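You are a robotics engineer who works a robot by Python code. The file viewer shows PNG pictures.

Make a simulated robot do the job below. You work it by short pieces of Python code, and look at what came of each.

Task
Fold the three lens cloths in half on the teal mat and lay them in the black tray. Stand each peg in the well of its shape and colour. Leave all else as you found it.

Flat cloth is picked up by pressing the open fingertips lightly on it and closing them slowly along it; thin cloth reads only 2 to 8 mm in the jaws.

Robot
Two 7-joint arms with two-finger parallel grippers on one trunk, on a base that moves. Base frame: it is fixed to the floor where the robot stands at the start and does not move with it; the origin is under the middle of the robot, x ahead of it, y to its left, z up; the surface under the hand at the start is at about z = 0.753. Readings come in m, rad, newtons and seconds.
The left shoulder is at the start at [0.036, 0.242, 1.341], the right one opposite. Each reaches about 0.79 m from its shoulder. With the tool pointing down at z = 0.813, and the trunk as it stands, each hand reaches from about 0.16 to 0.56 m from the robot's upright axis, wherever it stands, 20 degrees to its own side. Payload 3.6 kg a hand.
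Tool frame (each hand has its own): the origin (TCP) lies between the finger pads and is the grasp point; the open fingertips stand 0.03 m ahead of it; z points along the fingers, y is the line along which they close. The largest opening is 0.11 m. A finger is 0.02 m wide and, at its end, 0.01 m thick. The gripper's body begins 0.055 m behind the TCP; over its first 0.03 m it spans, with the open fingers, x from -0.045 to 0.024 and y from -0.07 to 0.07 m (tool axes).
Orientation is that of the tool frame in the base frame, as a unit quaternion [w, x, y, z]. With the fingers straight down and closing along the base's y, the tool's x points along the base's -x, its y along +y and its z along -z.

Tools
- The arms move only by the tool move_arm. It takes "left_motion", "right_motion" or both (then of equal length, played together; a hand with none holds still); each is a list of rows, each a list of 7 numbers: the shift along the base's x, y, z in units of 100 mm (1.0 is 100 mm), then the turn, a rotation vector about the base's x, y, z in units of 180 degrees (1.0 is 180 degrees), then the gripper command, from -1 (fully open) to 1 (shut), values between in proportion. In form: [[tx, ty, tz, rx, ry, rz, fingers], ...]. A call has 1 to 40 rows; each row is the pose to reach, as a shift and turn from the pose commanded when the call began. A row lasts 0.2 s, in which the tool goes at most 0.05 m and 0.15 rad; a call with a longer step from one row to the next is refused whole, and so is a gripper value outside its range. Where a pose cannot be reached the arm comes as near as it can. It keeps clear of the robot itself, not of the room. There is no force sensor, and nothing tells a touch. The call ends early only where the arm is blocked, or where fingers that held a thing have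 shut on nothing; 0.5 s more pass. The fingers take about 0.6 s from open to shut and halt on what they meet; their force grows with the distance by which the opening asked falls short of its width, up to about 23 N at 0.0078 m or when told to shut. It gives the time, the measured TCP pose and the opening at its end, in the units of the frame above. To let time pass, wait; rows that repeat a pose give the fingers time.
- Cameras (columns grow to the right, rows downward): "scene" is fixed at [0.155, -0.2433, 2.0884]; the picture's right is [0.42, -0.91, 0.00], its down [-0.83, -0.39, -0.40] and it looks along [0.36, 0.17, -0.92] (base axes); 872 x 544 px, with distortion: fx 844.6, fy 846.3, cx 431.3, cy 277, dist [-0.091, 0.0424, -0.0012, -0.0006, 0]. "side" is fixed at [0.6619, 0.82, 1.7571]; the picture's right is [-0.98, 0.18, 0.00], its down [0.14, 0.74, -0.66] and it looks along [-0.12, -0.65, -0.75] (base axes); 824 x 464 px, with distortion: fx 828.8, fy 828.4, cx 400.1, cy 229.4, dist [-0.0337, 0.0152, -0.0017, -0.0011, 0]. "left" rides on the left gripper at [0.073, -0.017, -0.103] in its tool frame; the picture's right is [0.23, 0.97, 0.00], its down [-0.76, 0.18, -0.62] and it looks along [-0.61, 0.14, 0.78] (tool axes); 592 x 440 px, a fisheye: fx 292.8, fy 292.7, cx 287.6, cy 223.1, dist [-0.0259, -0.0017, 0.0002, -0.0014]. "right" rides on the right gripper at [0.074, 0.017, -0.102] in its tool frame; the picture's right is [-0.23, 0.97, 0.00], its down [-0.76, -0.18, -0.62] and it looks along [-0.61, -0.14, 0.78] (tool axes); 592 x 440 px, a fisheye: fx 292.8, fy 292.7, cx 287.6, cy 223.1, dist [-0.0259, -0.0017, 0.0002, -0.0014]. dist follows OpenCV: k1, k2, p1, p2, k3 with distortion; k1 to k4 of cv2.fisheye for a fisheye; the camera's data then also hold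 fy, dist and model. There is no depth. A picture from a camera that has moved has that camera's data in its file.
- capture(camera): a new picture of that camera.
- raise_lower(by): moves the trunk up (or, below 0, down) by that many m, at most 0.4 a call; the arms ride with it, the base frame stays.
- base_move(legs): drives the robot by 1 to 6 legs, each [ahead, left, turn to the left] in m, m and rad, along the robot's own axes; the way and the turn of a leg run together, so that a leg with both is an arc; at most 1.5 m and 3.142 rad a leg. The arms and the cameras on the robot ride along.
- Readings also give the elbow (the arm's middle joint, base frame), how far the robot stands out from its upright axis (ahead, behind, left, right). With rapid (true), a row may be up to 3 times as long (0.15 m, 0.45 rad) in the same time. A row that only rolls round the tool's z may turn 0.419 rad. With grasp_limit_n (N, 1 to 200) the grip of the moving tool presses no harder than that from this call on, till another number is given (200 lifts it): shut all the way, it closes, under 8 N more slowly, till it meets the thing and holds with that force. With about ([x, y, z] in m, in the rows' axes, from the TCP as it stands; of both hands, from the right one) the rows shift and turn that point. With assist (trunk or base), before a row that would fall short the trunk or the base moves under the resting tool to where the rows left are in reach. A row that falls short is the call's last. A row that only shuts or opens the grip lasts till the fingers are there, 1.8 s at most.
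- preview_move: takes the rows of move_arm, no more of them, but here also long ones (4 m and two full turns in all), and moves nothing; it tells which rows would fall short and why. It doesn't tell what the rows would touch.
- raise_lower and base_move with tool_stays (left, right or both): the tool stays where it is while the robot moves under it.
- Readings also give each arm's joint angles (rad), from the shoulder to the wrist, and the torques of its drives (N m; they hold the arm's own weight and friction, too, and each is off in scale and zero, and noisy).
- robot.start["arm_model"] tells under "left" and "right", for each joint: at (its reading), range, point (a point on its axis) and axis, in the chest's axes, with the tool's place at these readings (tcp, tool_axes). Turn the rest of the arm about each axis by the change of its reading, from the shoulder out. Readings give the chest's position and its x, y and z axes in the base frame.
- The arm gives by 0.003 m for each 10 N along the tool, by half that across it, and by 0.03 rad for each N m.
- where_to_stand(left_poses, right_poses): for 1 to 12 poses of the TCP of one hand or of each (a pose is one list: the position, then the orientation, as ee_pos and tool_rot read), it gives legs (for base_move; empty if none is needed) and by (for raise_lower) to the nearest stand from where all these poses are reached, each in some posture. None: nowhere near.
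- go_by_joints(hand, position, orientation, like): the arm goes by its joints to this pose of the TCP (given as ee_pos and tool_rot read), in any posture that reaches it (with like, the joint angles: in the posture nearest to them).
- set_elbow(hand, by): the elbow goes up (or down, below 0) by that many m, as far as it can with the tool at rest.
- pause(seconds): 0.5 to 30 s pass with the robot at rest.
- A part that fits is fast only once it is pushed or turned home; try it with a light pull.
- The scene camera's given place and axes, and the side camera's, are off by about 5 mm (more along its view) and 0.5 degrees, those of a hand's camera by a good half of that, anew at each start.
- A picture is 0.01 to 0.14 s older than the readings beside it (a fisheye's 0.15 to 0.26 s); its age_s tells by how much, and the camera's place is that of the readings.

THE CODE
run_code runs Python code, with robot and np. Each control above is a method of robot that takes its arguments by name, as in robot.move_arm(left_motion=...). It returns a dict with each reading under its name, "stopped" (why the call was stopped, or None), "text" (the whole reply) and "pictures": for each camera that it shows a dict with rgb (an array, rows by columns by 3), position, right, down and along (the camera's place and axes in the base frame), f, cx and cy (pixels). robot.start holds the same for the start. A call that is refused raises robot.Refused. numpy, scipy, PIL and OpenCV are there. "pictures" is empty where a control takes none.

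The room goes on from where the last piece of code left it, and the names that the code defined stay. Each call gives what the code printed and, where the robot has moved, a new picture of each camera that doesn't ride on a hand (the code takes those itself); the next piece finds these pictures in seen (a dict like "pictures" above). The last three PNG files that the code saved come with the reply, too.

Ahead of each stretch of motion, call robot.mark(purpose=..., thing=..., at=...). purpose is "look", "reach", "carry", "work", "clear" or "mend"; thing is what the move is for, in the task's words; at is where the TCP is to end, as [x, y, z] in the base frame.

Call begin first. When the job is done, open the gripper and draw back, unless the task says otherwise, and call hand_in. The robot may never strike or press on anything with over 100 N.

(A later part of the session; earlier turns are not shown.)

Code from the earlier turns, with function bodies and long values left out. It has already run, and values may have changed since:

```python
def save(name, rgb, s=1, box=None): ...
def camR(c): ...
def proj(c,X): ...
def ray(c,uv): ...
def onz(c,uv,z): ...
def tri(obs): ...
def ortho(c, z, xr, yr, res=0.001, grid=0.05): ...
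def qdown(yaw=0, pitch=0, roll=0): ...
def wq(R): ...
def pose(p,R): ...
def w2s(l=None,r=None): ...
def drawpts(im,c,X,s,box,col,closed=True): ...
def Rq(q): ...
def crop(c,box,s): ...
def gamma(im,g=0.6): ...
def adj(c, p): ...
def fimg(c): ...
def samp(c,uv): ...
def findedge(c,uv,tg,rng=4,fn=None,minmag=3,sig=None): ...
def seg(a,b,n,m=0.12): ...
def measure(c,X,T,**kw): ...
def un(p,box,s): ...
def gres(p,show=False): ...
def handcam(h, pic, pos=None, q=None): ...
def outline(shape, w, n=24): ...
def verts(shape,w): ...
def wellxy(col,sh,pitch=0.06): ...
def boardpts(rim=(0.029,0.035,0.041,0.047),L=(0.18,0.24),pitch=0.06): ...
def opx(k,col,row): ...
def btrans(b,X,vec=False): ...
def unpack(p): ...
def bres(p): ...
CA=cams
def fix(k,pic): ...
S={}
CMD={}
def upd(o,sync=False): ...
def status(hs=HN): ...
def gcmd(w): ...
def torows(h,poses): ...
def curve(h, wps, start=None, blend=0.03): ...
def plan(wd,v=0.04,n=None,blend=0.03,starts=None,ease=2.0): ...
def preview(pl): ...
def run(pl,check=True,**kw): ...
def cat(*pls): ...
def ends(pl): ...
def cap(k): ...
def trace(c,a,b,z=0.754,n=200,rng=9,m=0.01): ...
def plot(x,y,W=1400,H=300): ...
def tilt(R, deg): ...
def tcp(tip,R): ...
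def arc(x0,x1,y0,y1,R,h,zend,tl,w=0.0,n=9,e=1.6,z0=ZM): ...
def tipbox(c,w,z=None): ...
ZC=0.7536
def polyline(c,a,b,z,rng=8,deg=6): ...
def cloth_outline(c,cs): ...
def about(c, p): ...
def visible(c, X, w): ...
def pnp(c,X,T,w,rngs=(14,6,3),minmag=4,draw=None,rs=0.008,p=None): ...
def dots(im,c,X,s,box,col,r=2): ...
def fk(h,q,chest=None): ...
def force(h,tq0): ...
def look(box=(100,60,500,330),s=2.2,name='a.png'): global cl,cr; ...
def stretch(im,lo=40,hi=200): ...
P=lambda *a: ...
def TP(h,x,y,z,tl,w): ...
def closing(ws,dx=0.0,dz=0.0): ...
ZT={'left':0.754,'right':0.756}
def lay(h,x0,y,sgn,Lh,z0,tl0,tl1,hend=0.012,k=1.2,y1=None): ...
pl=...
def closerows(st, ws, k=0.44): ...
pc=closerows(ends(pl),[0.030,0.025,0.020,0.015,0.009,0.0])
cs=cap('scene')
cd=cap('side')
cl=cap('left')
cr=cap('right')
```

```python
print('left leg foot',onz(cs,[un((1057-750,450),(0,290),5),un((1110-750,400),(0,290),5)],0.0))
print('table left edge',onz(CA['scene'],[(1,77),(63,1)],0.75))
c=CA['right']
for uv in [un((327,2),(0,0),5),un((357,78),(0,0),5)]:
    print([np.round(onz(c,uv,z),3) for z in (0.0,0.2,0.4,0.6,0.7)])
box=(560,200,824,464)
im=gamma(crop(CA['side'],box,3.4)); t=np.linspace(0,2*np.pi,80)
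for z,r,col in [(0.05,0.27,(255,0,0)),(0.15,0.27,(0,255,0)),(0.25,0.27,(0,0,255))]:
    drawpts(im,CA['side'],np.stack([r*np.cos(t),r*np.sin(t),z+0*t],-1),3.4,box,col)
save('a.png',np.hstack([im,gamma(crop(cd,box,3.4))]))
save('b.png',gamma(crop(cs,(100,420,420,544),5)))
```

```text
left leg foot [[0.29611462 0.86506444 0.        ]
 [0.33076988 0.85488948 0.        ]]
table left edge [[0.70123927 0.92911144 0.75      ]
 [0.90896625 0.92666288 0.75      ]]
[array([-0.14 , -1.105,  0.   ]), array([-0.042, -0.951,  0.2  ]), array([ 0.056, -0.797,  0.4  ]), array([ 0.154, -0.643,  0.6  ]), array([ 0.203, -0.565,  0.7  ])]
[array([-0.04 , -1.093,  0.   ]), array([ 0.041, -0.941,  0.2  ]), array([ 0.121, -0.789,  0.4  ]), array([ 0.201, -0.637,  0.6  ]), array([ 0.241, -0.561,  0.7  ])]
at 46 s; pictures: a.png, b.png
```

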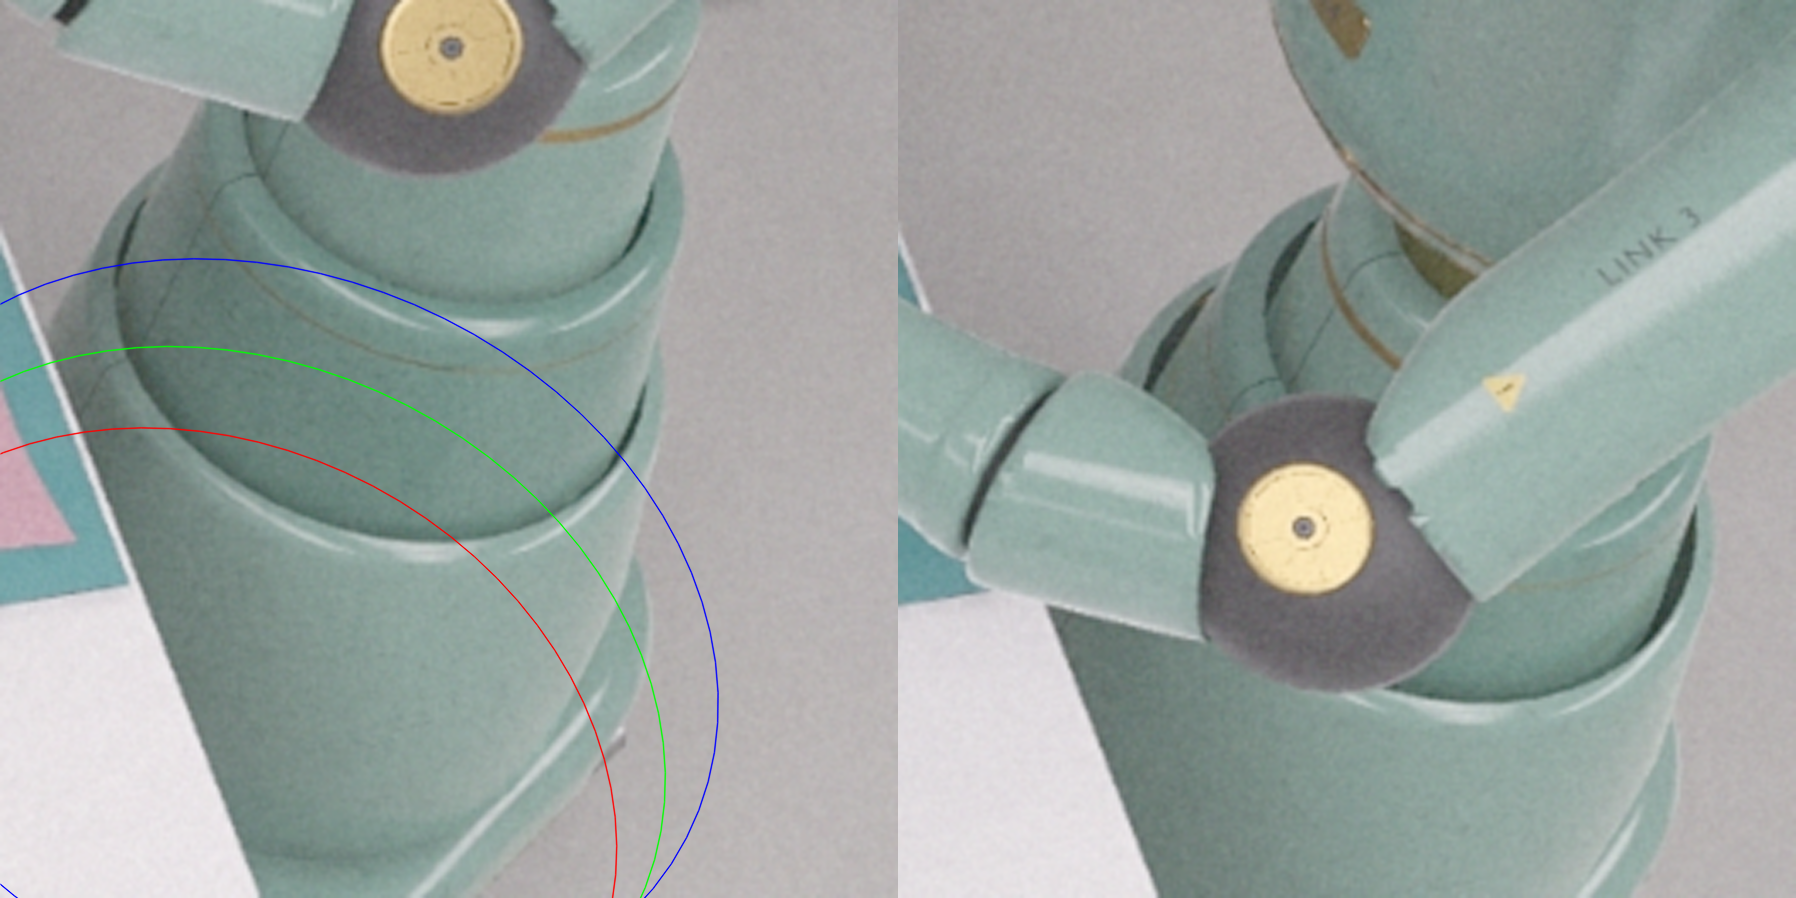

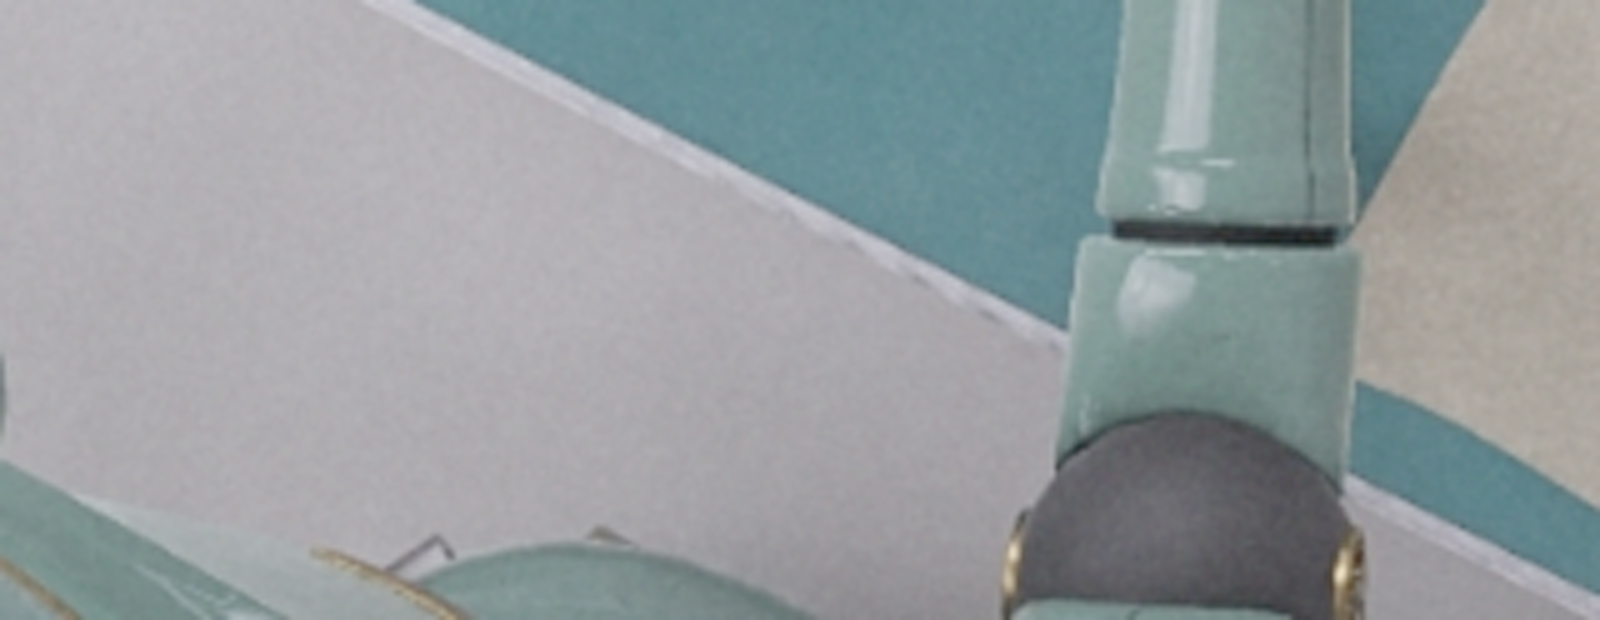

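```python
save('a.png',np.hstack([gamma(ortho(c,0.10,(-0.4,0.4),(-0.3,0.5),0.001,0.05),0.7) for c in (cs,cd)]))
save('b.png',np.hstack([gamma(ortho(c,0.10,(-0.4,0.4),(-0.4,0.4),0.001,0.05),0.7) for c in (CA['scene'],CA['side'])]))
```

```text
at 46 s; pictures: a.png, b.png
```

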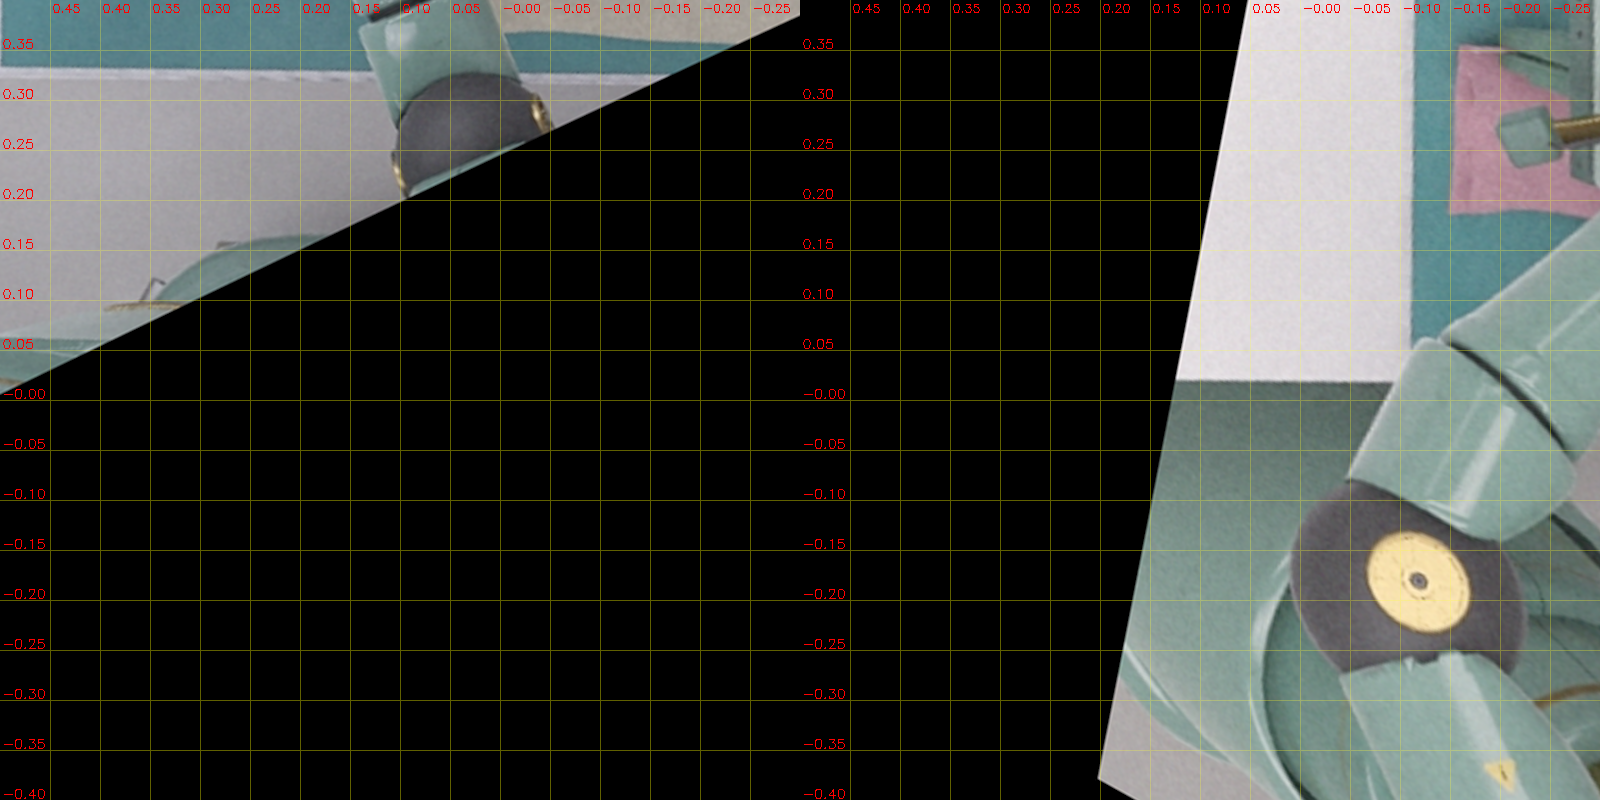

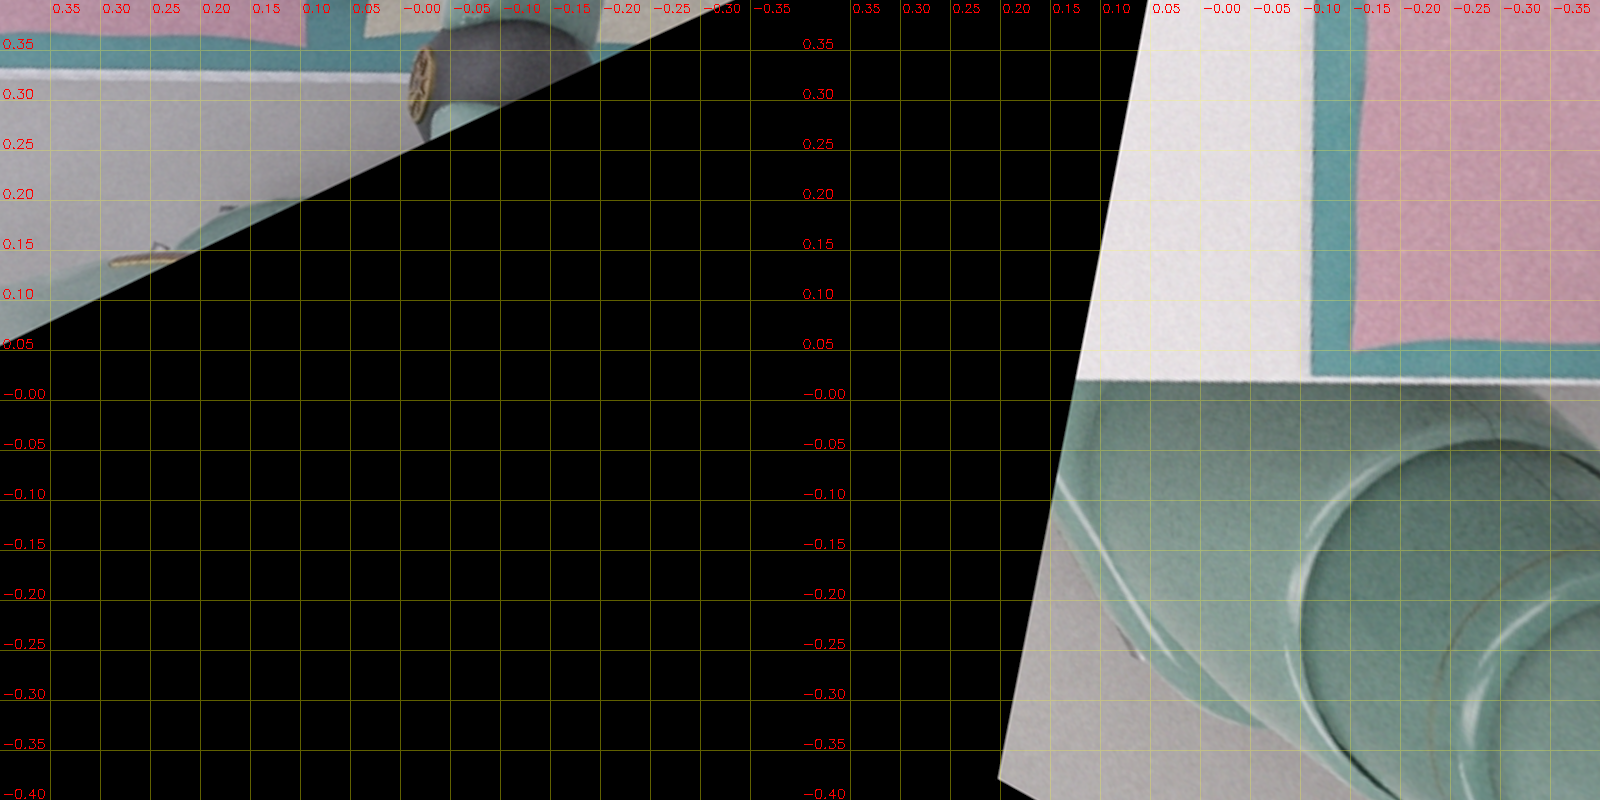

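```python
robot.mark(purpose='carry',thing='folded pink lens cloth to the black tray',at=[0.635,-0.383,0.797])
pl=plan({'left':[TP('left',0.470,0.198,0.79,0,0),TP('left',0.475,0.199,0.87,8,0),TP('left',0.51,0.199,0.945,18,0)],
         'right':[TP('right',0.472,0.017,0.792,0,0),TP('right',0.475,0.017,0.872,8,0),TP('right',0.51,0.017,0.947,18,0)]},v=0.03,blend=0.025)
run(pl); status()
assert min(S['left_gripper_width'],S['right_gripper_width'])>0.001
upd(robot.base_move(legs=[[0.080,-0.578,0.0]]),True); status(); print(S['stands out'])
look((0,0,592,330),1.5)
```

```text
t 48.2 stopped None base [-0.0386, 0.0975, -0.002] chest [0.0133, 0.1019, 1.202] [0.9909, -0.0012, -0.1347]
left [0.501, 0.1984, 0.9729] err mm [ 0.3 -0.6 -0.6] deg [-0.   0.2 -0.3] w 0.0022 elbow [0.3089, 0.4491, 1.0941] 
   q [1.304, 0.431, -1.19, 1.717, 1.648, -2.077, 0.255] tq [13.92, 1.73, 9.52, 2.06, -0.44, -0.89, 0.09]
right [0.5012, 0.0183, 0.9753] err mm [ 0.5  1.3 -0.2] deg [0.1 0.1 0.3] w 0.0022 elbow [0.2689, -0.148, 0.9939] 
   q [0.913, 0.077, -0.609, 1.695, 2.328, 2.726, 1.089] tq [15.04, 0.15, 1.49, 4.27, -0.69, -0.21, -0.07]
t 56.4 stopped stopped in leg 1: the robot was blocked (the scanner: something stands in the base's way); the commanded pose is now the measured one base [0.0447, -0.4593, 0.012] chest [0.0924, -0.458, 1.2019] [0.9908, 0.0107, -0.1346]
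left [0.5783, -0.3562, 0.9734] err mm [0. 0. 0.] deg [0. 0. 0.] w 0.0022 elbow [0.3839, -0.1079, 1.095] 
   q [1.306, 0.429, -1.192, 1.719, 1.649, -2.077, 0.258] tq [14.25, 0.3, 9.76, 2.12, -0.23, -0.51, 0.12]
right [0.5806, -0.5358, 0.9753] err mm [0. 0. 0.] deg [0. 0. 0.] w 0.0022 elbow [0.35, -0.7038, 0.994] 
   q [0.913, 0.077, -0.607, 1.695, 2.328, 2.726, 1.087] tq [14.86, -0.2, 1.35, 4.67, -0.44, -0.11, -0.06]
[0.57, 0.3, 0.42, 0.31]
at 56 s; pictures: scene, side, a.png
```

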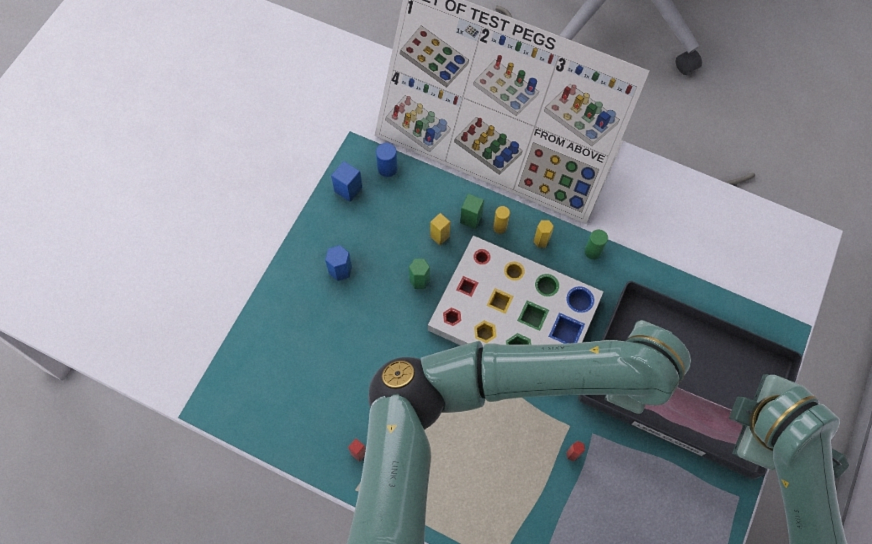

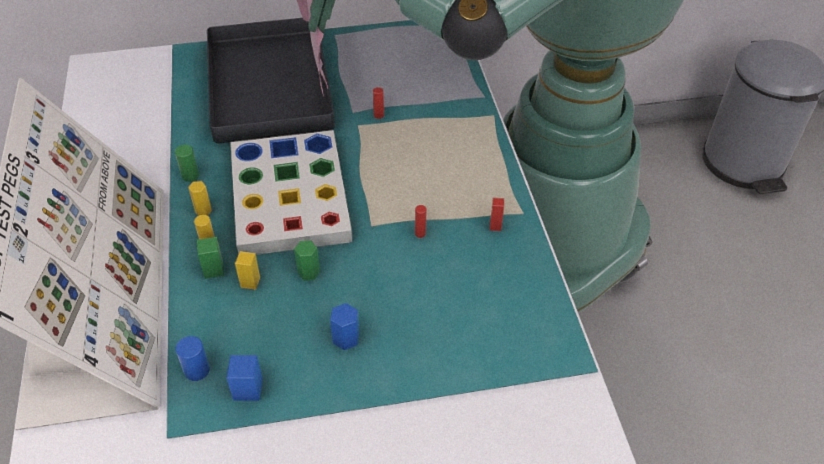

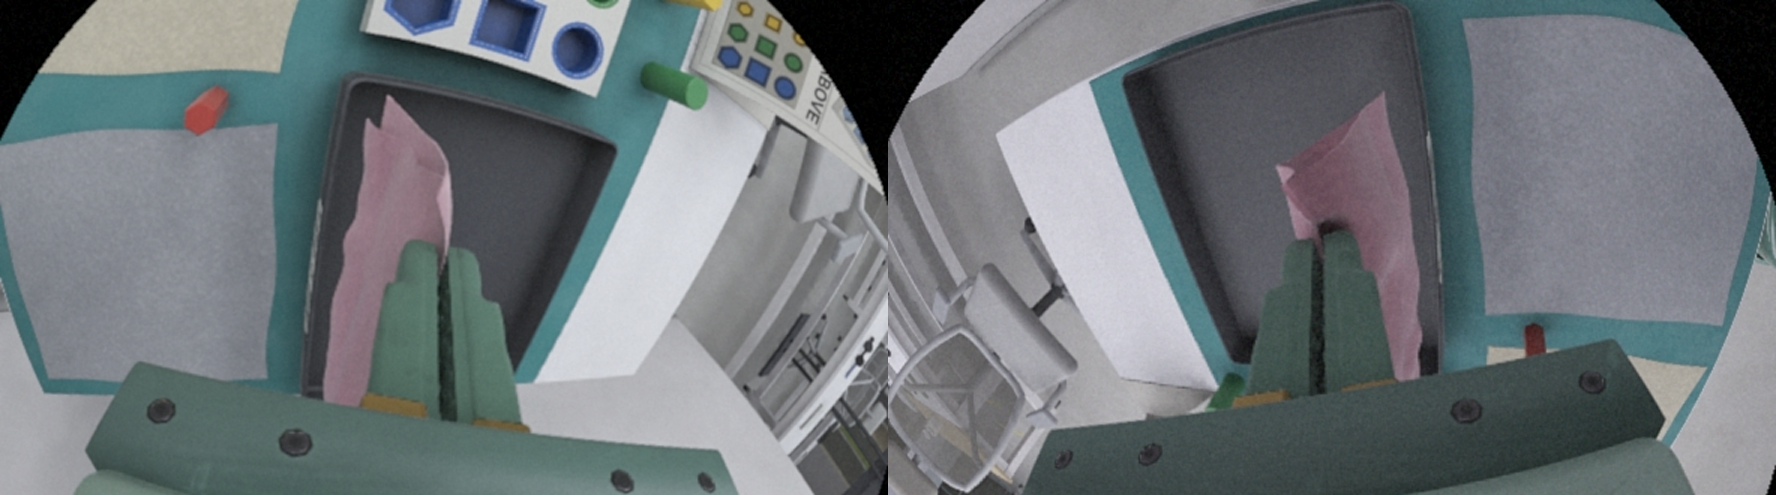

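```python
save('a.png',np.vstack([gamma(ortho(c,0.793,(0.53,0.83),(-0.68,-0.27),0.0004,0.02),0.55) for c in (cl,cr)]))
save('b.png',np.hstack([ortho(c,ZC,(0.25,0.6),(-0.67,-0.25),0.0005) for c in (cl,cr)]))
def traypath(x0,yl,yr,Lh=0.104,zf=0.004,tl0=28,tl1=28,hend=0.014,k=1.15):
    wd={}
    for h,y in (('left',yl),('right',yr)):
        z0=ZT[h]+zf
        wd[h]=[TP(h,x0-0.03,y,z0+Lh+0.055,tl0,0),TP(h,x0,y,z0+Lh+0.02,tl0,0)]
    p1=plan(wd,v=0.028,blend=0.03)
    p2=plan({h:lay(h,x0,y,-1,Lh,ZT[h]+zf,tl0,tl1,hend=hend,k=k) for h,y in (('left',yl),('right',yr))},v=0.018,blend=0.008,starts=ends(p1))
    return p1,p2
for x0 in (0.76,0.75):
    p1,p2=traypath(x0,-0.383,-0.564); print(len(p1['left']),len(p2['left']),preview(cat(p1,p2)))
```

```text
9 11 every row is in reach
9 11 every row is in reach
at 56 s; pictures: scene, side, a.png, b.png
```

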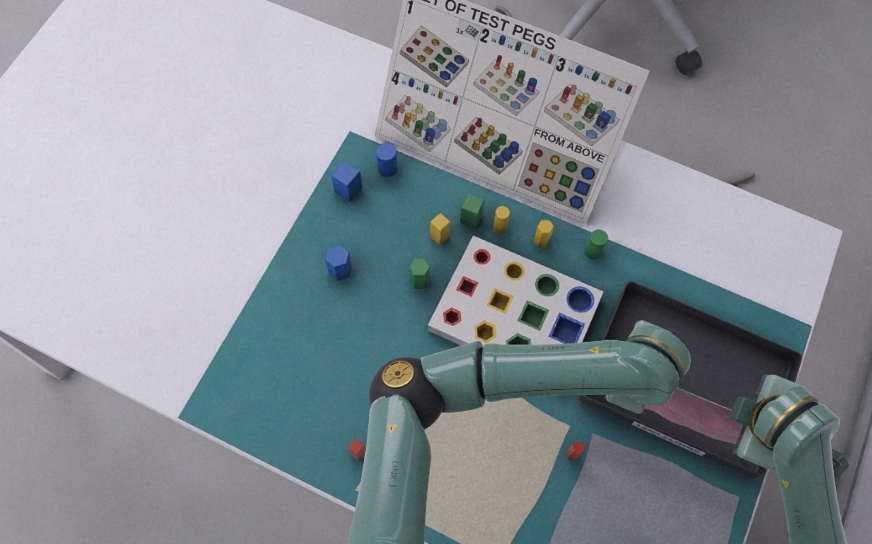

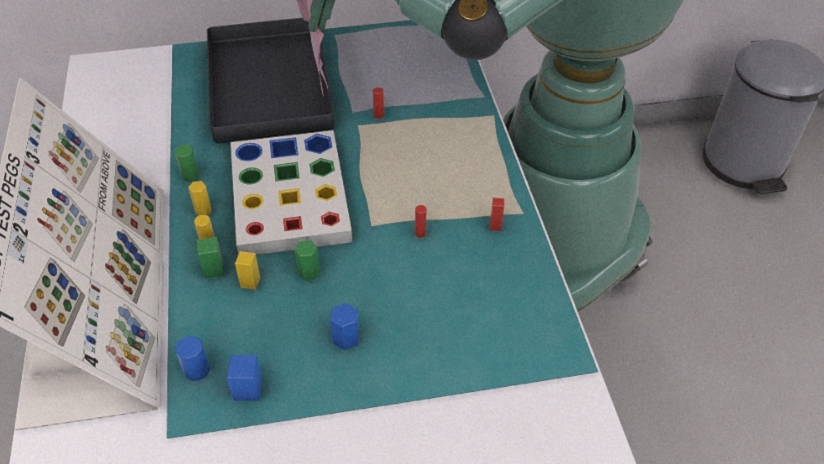

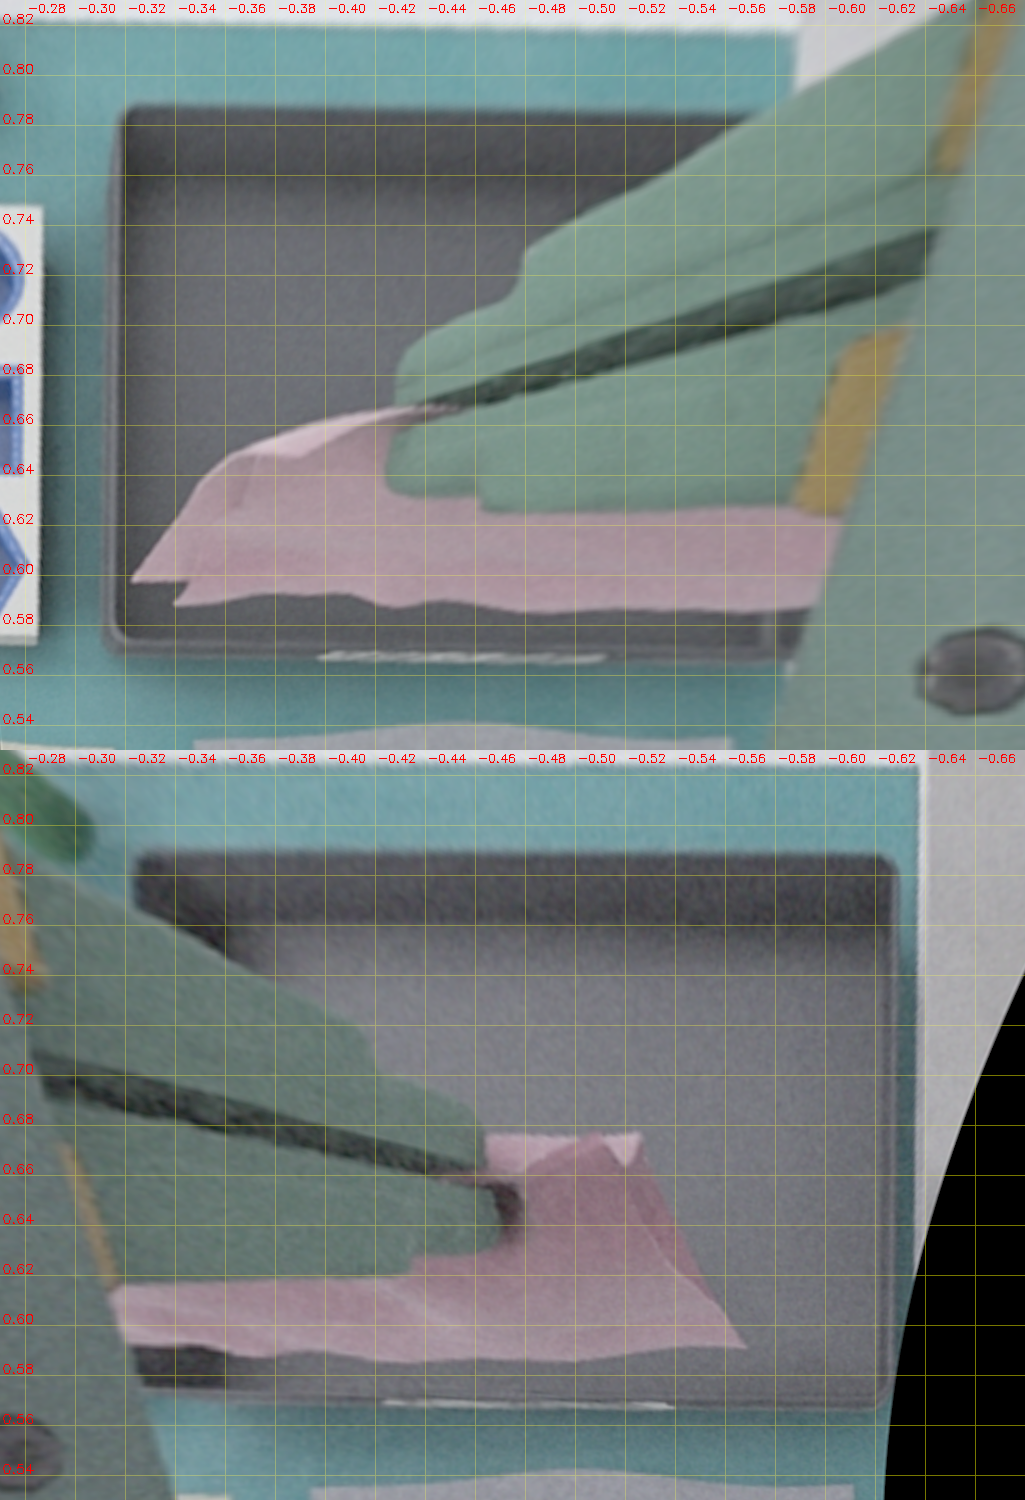

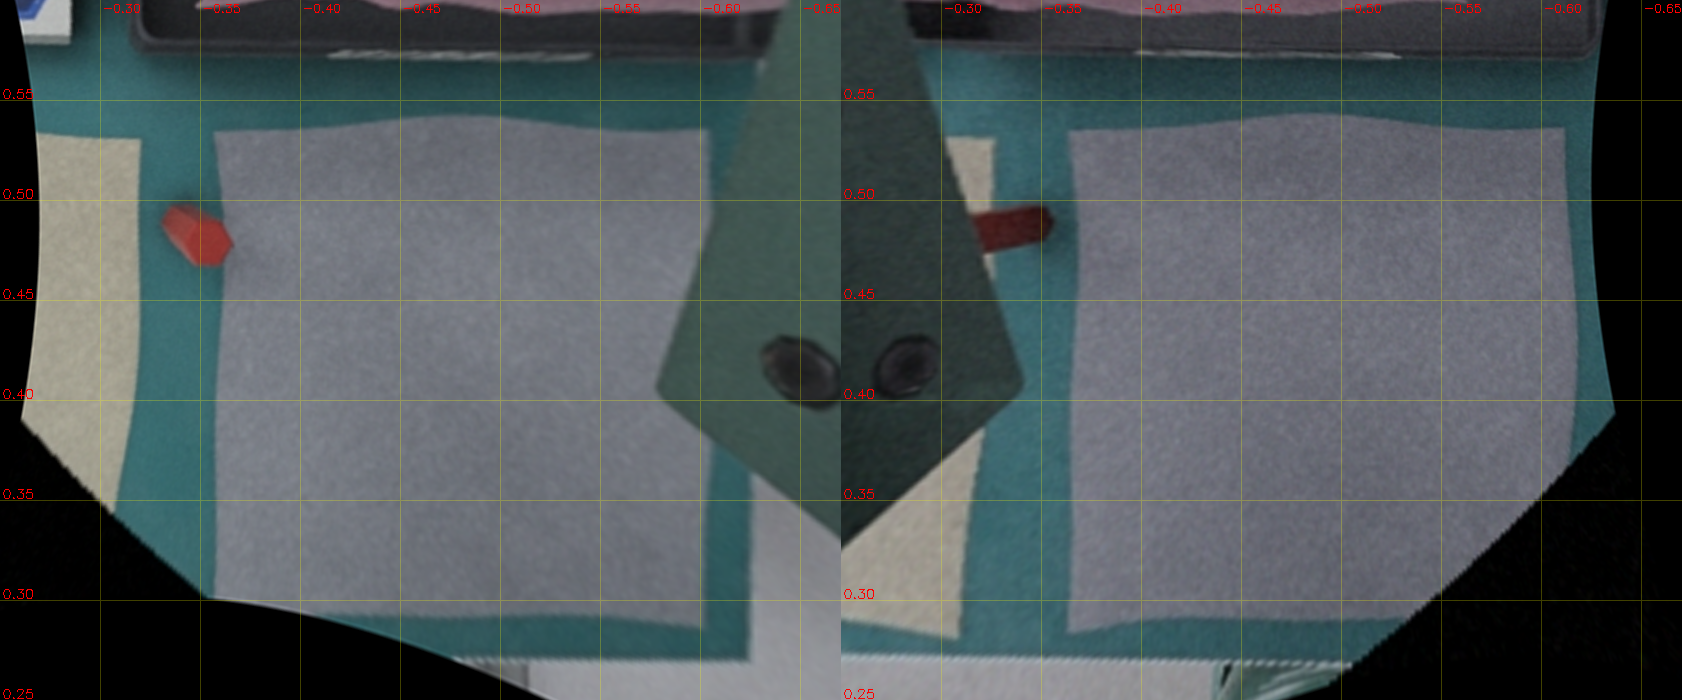

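```python
p1,p2=traypath(0.757,-0.382,-0.564)
run(cat(p1,p2)); status(); print(CMD['left'][0])
look((60,20,540,330),1.85)
save('b.png',np.vstack([gamma(ortho(c,0.76,(0.56,0.80),(-0.66,-0.29),0.00033,0.02),0.7) for c in (cl,cr)]))
```

```text
t 60.6 stopped None base [0.0447, -0.4593, 0.012] chest [0.0919, -0.458, 1.2024] [0.9909, 0.0107, -0.1339]
left [0.6385, -0.3827, 0.7984] err mm [-0.9 -0.7 -0.1] deg [-0.2 -0.1 -0.3] w 0.0022 elbow [0.3589, -0.1692, 1.0181] 
   q [1.049, 0.23, -1.283, 1.22, 0.915, -1.384, -0.15] tq [14.28, 0.02, 8.37, 2.96, -0.48, -0.7, 0.15]
right [0.6386, -0.5634, 0.8005] err mm [-0.8  0.6  0. ] deg [ 0.1 -0.1  0. ] w 0.0022 elbow [0.271, -0.6368, 0.9362] 
   q [0.579, -0.18, -0.195, 1.312, 2.491, 1.557, 1.363] tq [13.76, -0.48, -2.07, 7.16, -0.75, -0.14, -0.09]
[ 0.63941585 -0.382       0.79848843]
at 61 s; pictures: scene, side, a.png, b.png
```

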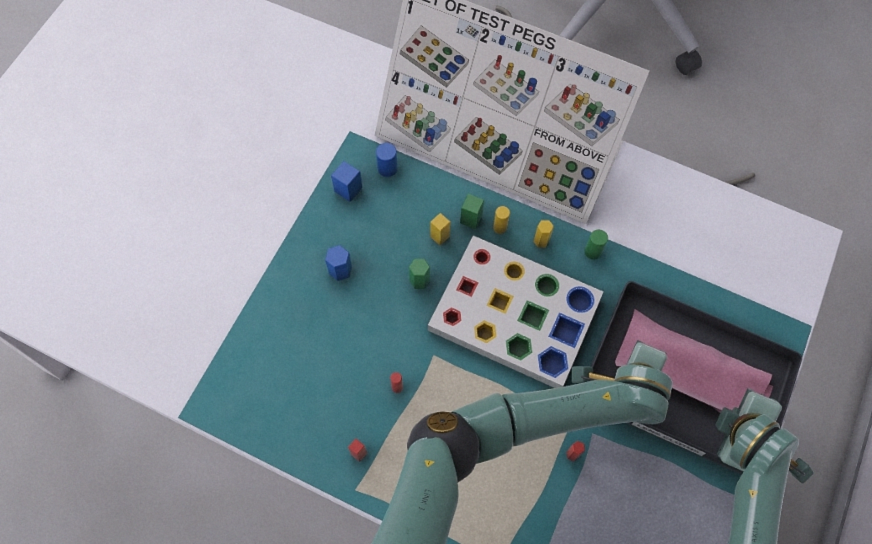

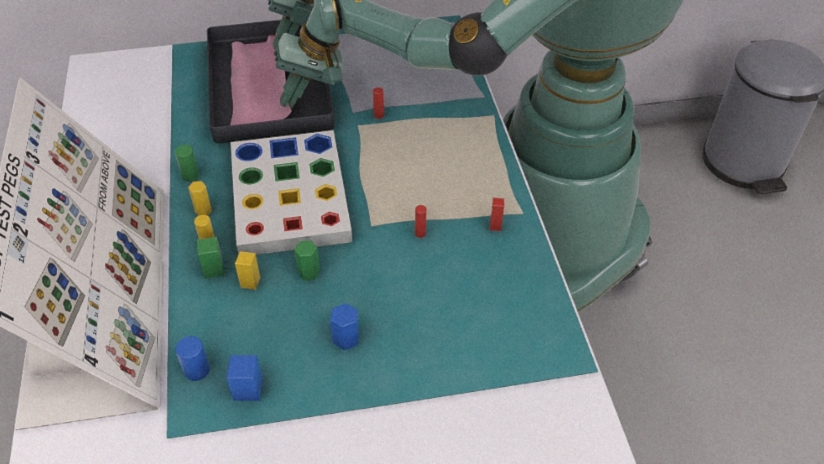

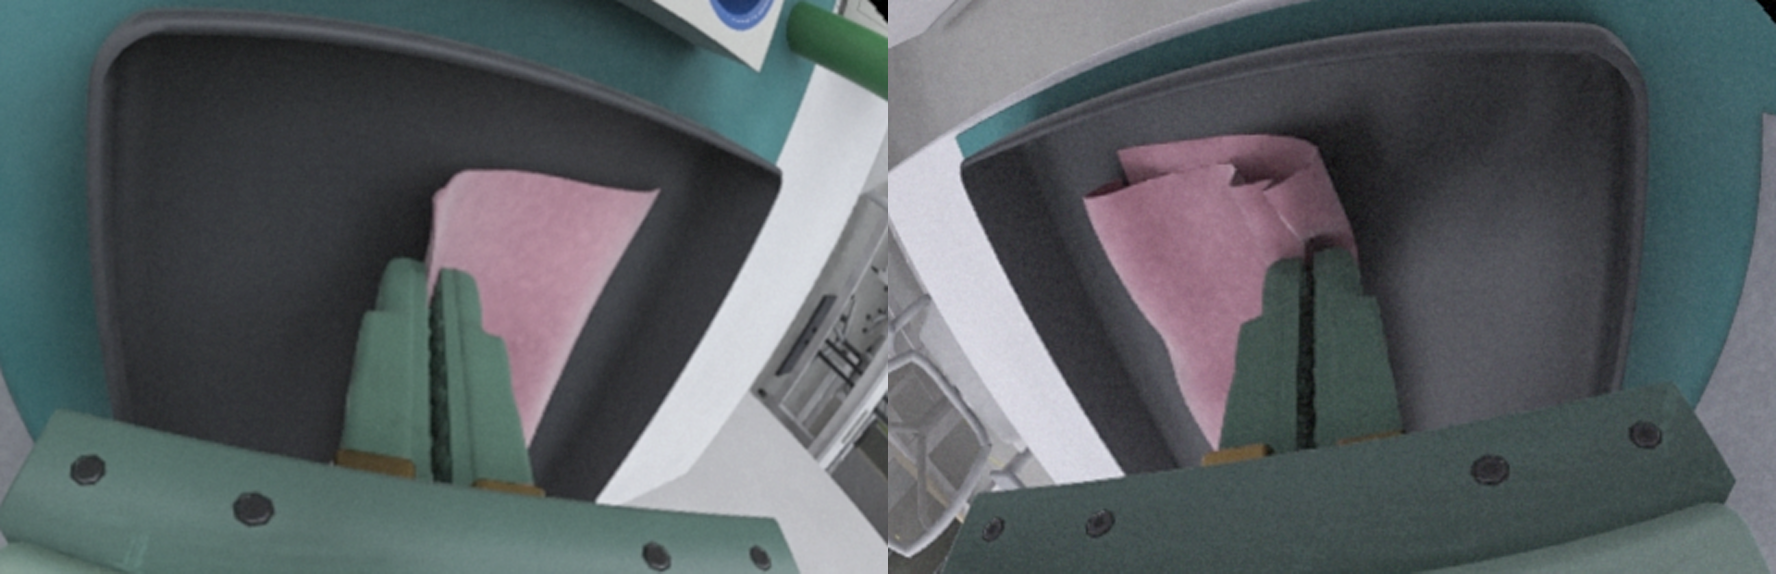

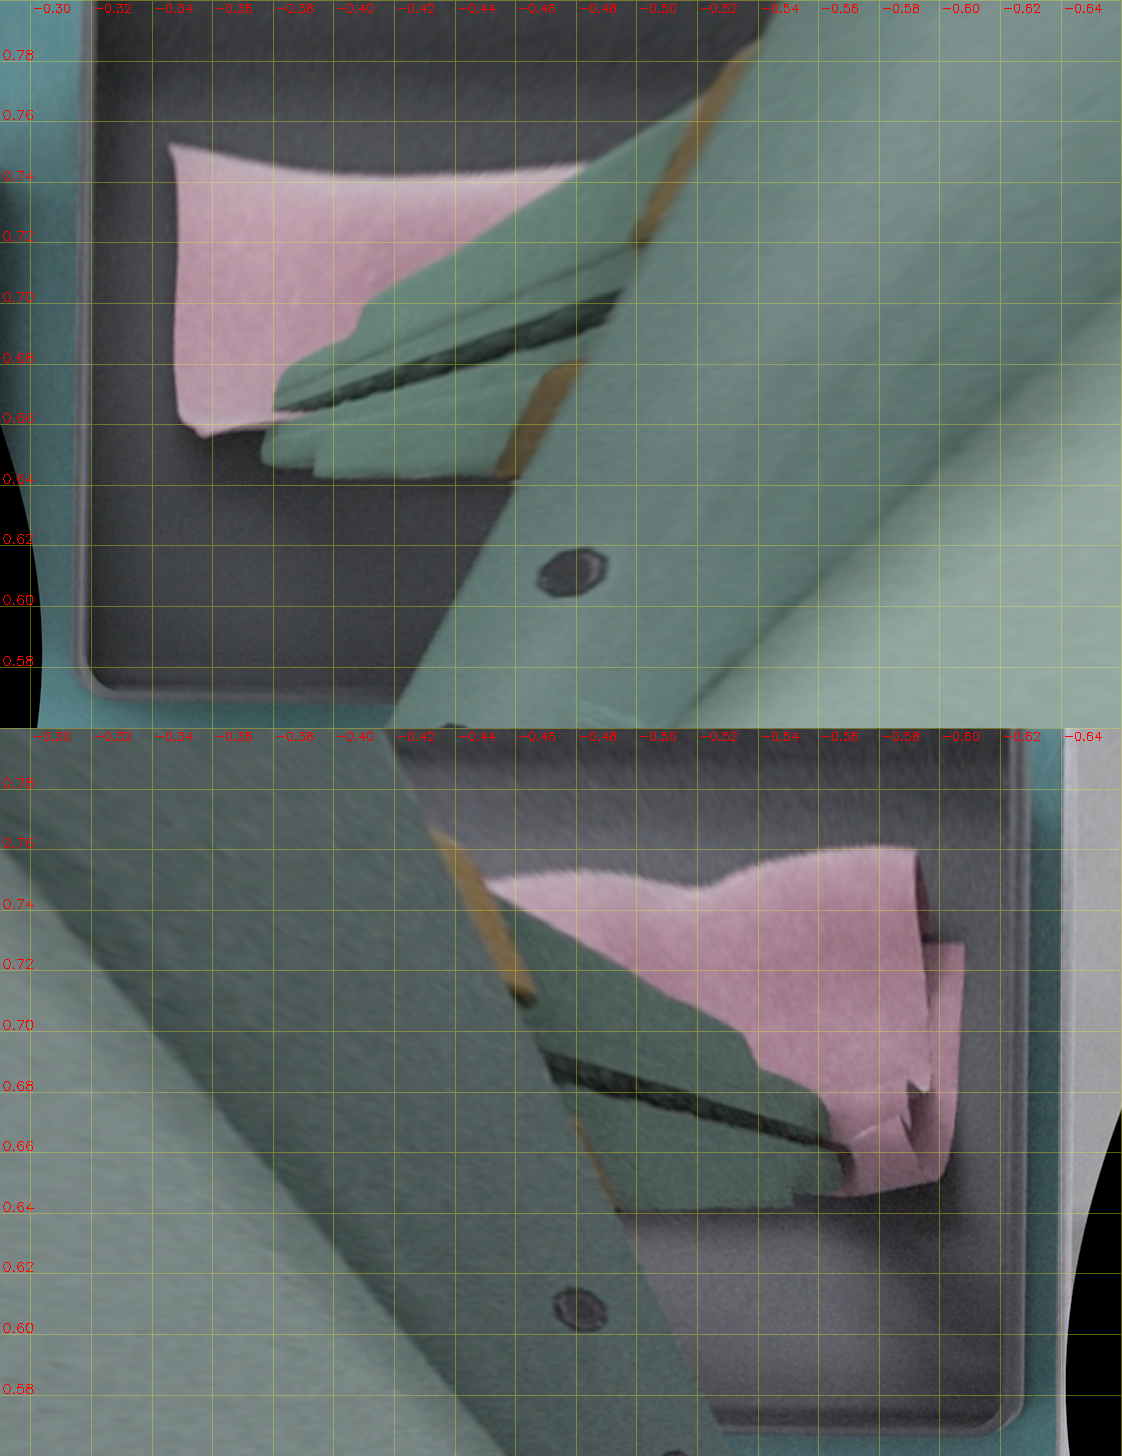

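```python
cs=cap('scene'); cd=cap('side')
save('a.png',np.hstack([gamma(crop(cl,(270,90,440,260),5),0.7),gamma(crop(cr,(150,70,320,240),5),0.7)]))
save('b.png',np.hstack([gamma(crop(cd,(200,10,340,150),6),0.7),gamma(crop(cs,(610,295,790,435),6),0.7)]))
```

```text
at 61 s; pictures: a.png, b.png
```

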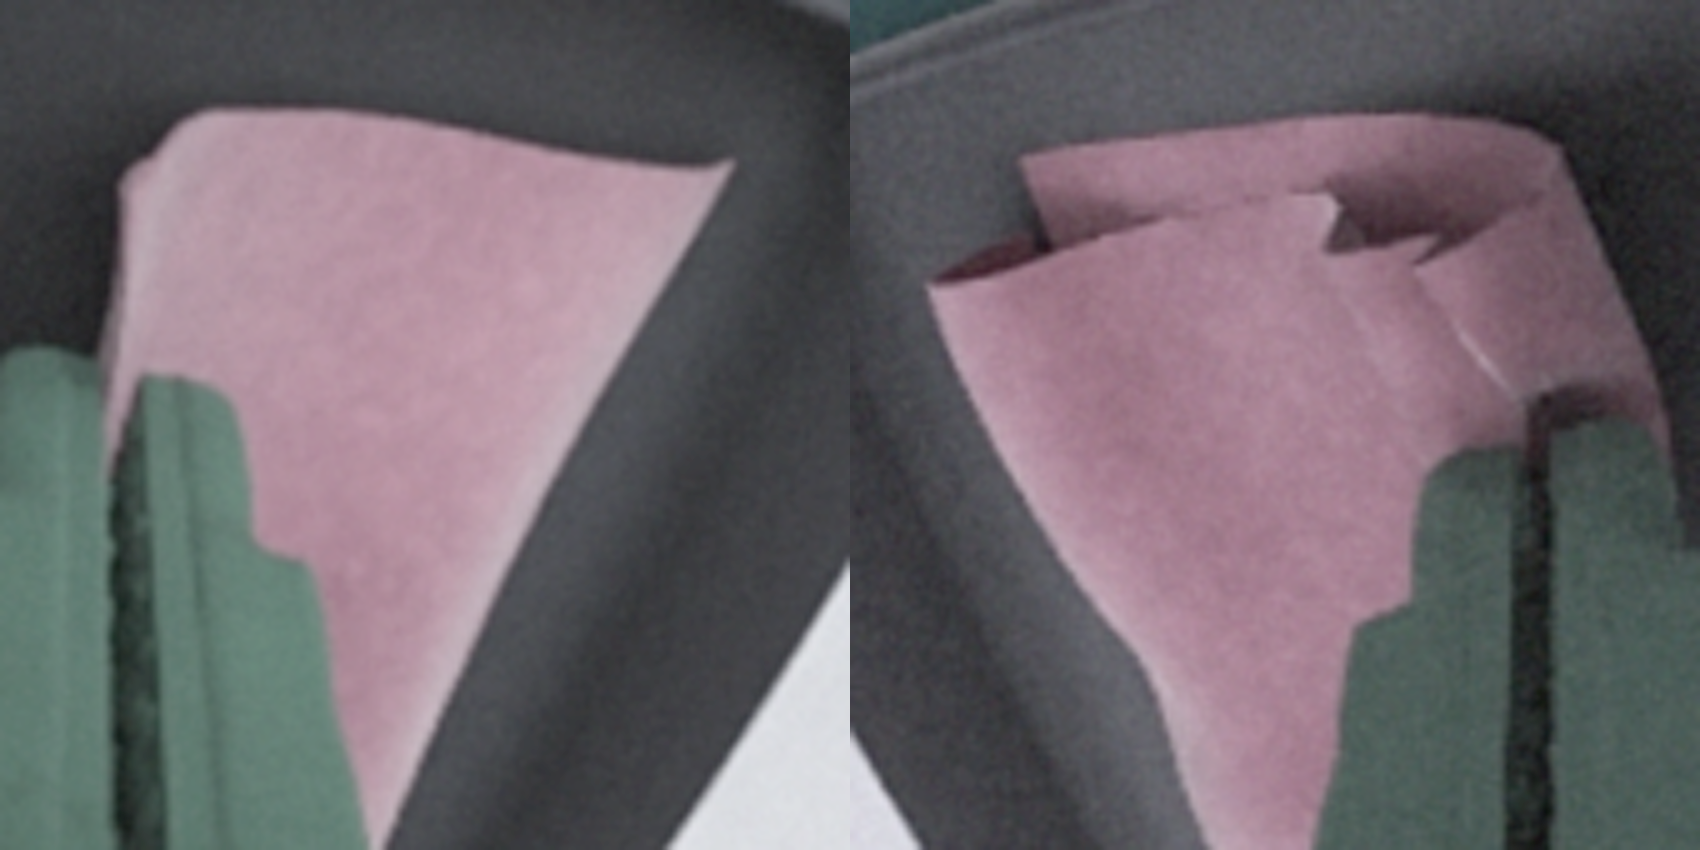

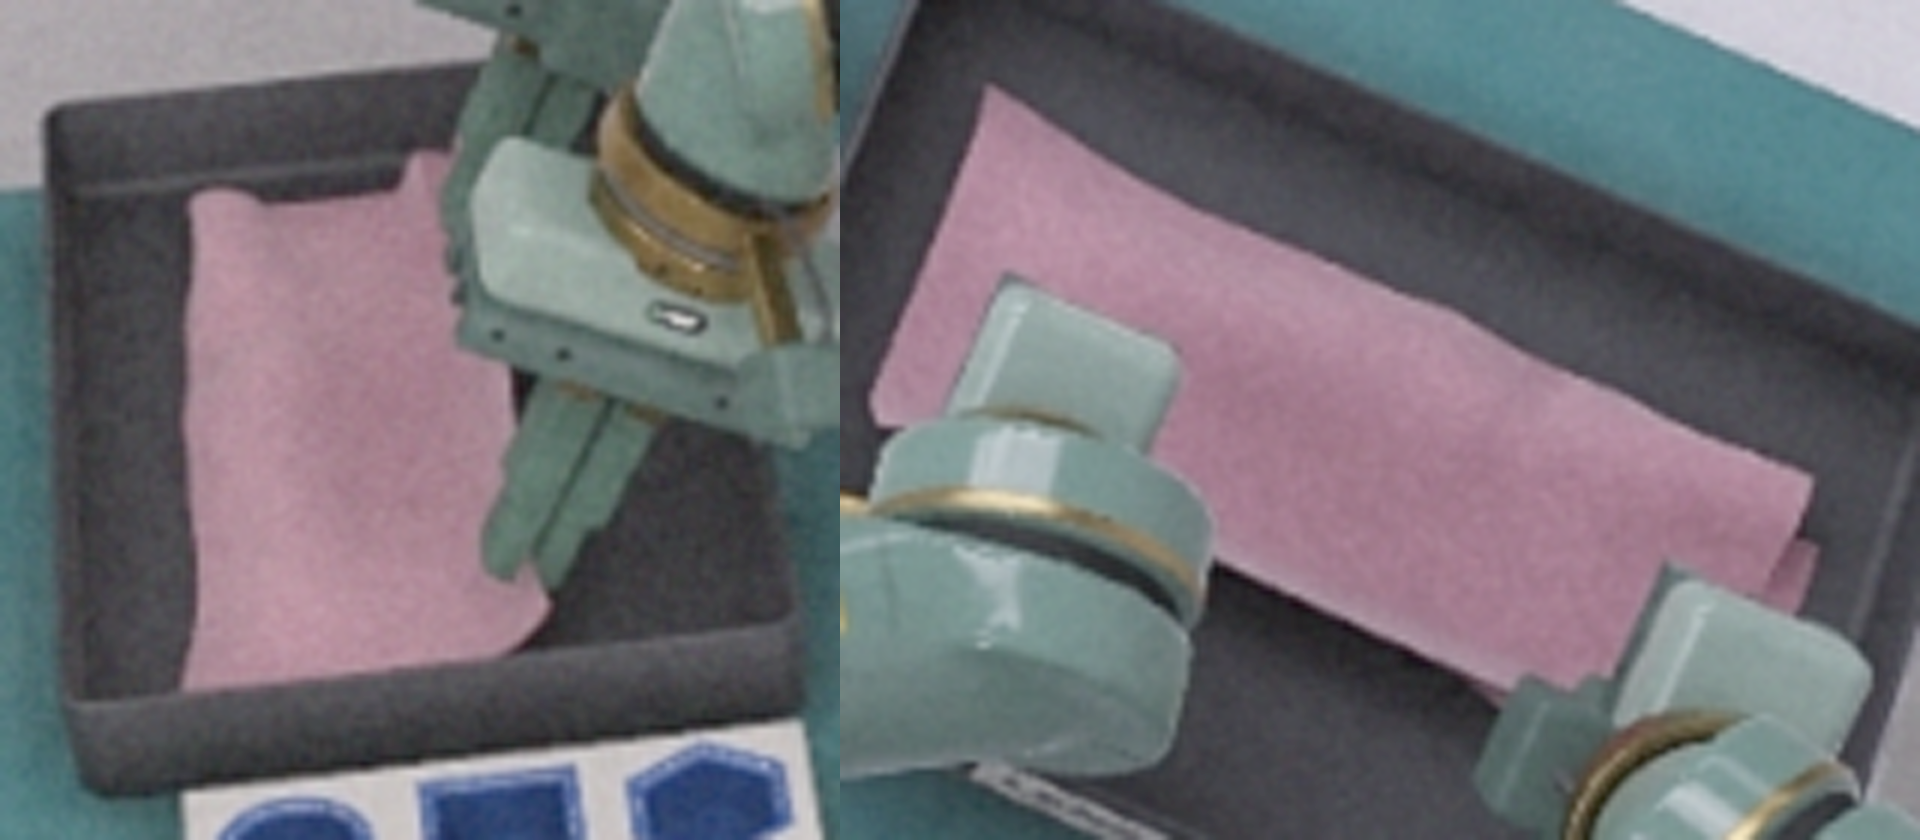

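```python
HIST={}
def keep(n): HIST[n]={'left':cl,'right':cr,'scene':cap('scene'),'side':cap('side'),'S':dict(S)}
keep('pink_laid')
robot.mark(purpose='clear',thing='pink lens cloth in the tray',at=[0.627,-0.382,0.805])
pl=plan({'left':[TP('left',0.630,-0.382,0.775,12,0.038)],'right':[TP('right',0.630,-0.564,0.777,12,0.038)]},n=5)
run(pl); status()
look((130,20,470,280),2.6); keep('pink_rel')
save('b.png',np.vstack([gamma(ortho(c,0.76,(0.58,0.79),(-0.66,-0.29),0.0003,0.02),0.7) for c in (cl,cr)]))
save('c.png',np.vstack([gamma(ortho(HIST['pink_rel'][k],0.76,(0.58,0.79),(-0.66,-0.29),0.0004,0.02),0.7) for k in ('scene','side')]))
```

```text
t 62.3 stopped None base [0.0447, -0.4593, 0.012] chest [0.0924, -0.4579, 1.2023] [0.9909, 0.0106, -0.1343]
left [0.6229, -0.3819, 0.8041] err mm [-0.9  0.1 -0.2] deg [ 0.1  0.1 -0.1] w 0.0381 elbow [0.3711, -0.1891, 1.0321] 
   q [1.101, 0.166, -1.21, 1.082, 1.26, -1.611, -0.248] tq [15.43, -3.14, 7.05, 3.79, 0.04, 0.06, 0.03]
right [0.6234, -0.5641, 0.8068] err mm [-0.4 -0.1  0.5] deg [-0.1 -0.1 -0. ] w 0.0381 elbow [0.3061, -0.6421, 0.9589] 
   q [0.717, -0.159, -0.213, 1.187, 2.447, 1.93, 1.211] tq [15.13, -2.71, -2.31, 6.44, -0.12, 0.09, -0.04]
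at 62 s; pictures: scene, side, a.png, b.png, c.png
```

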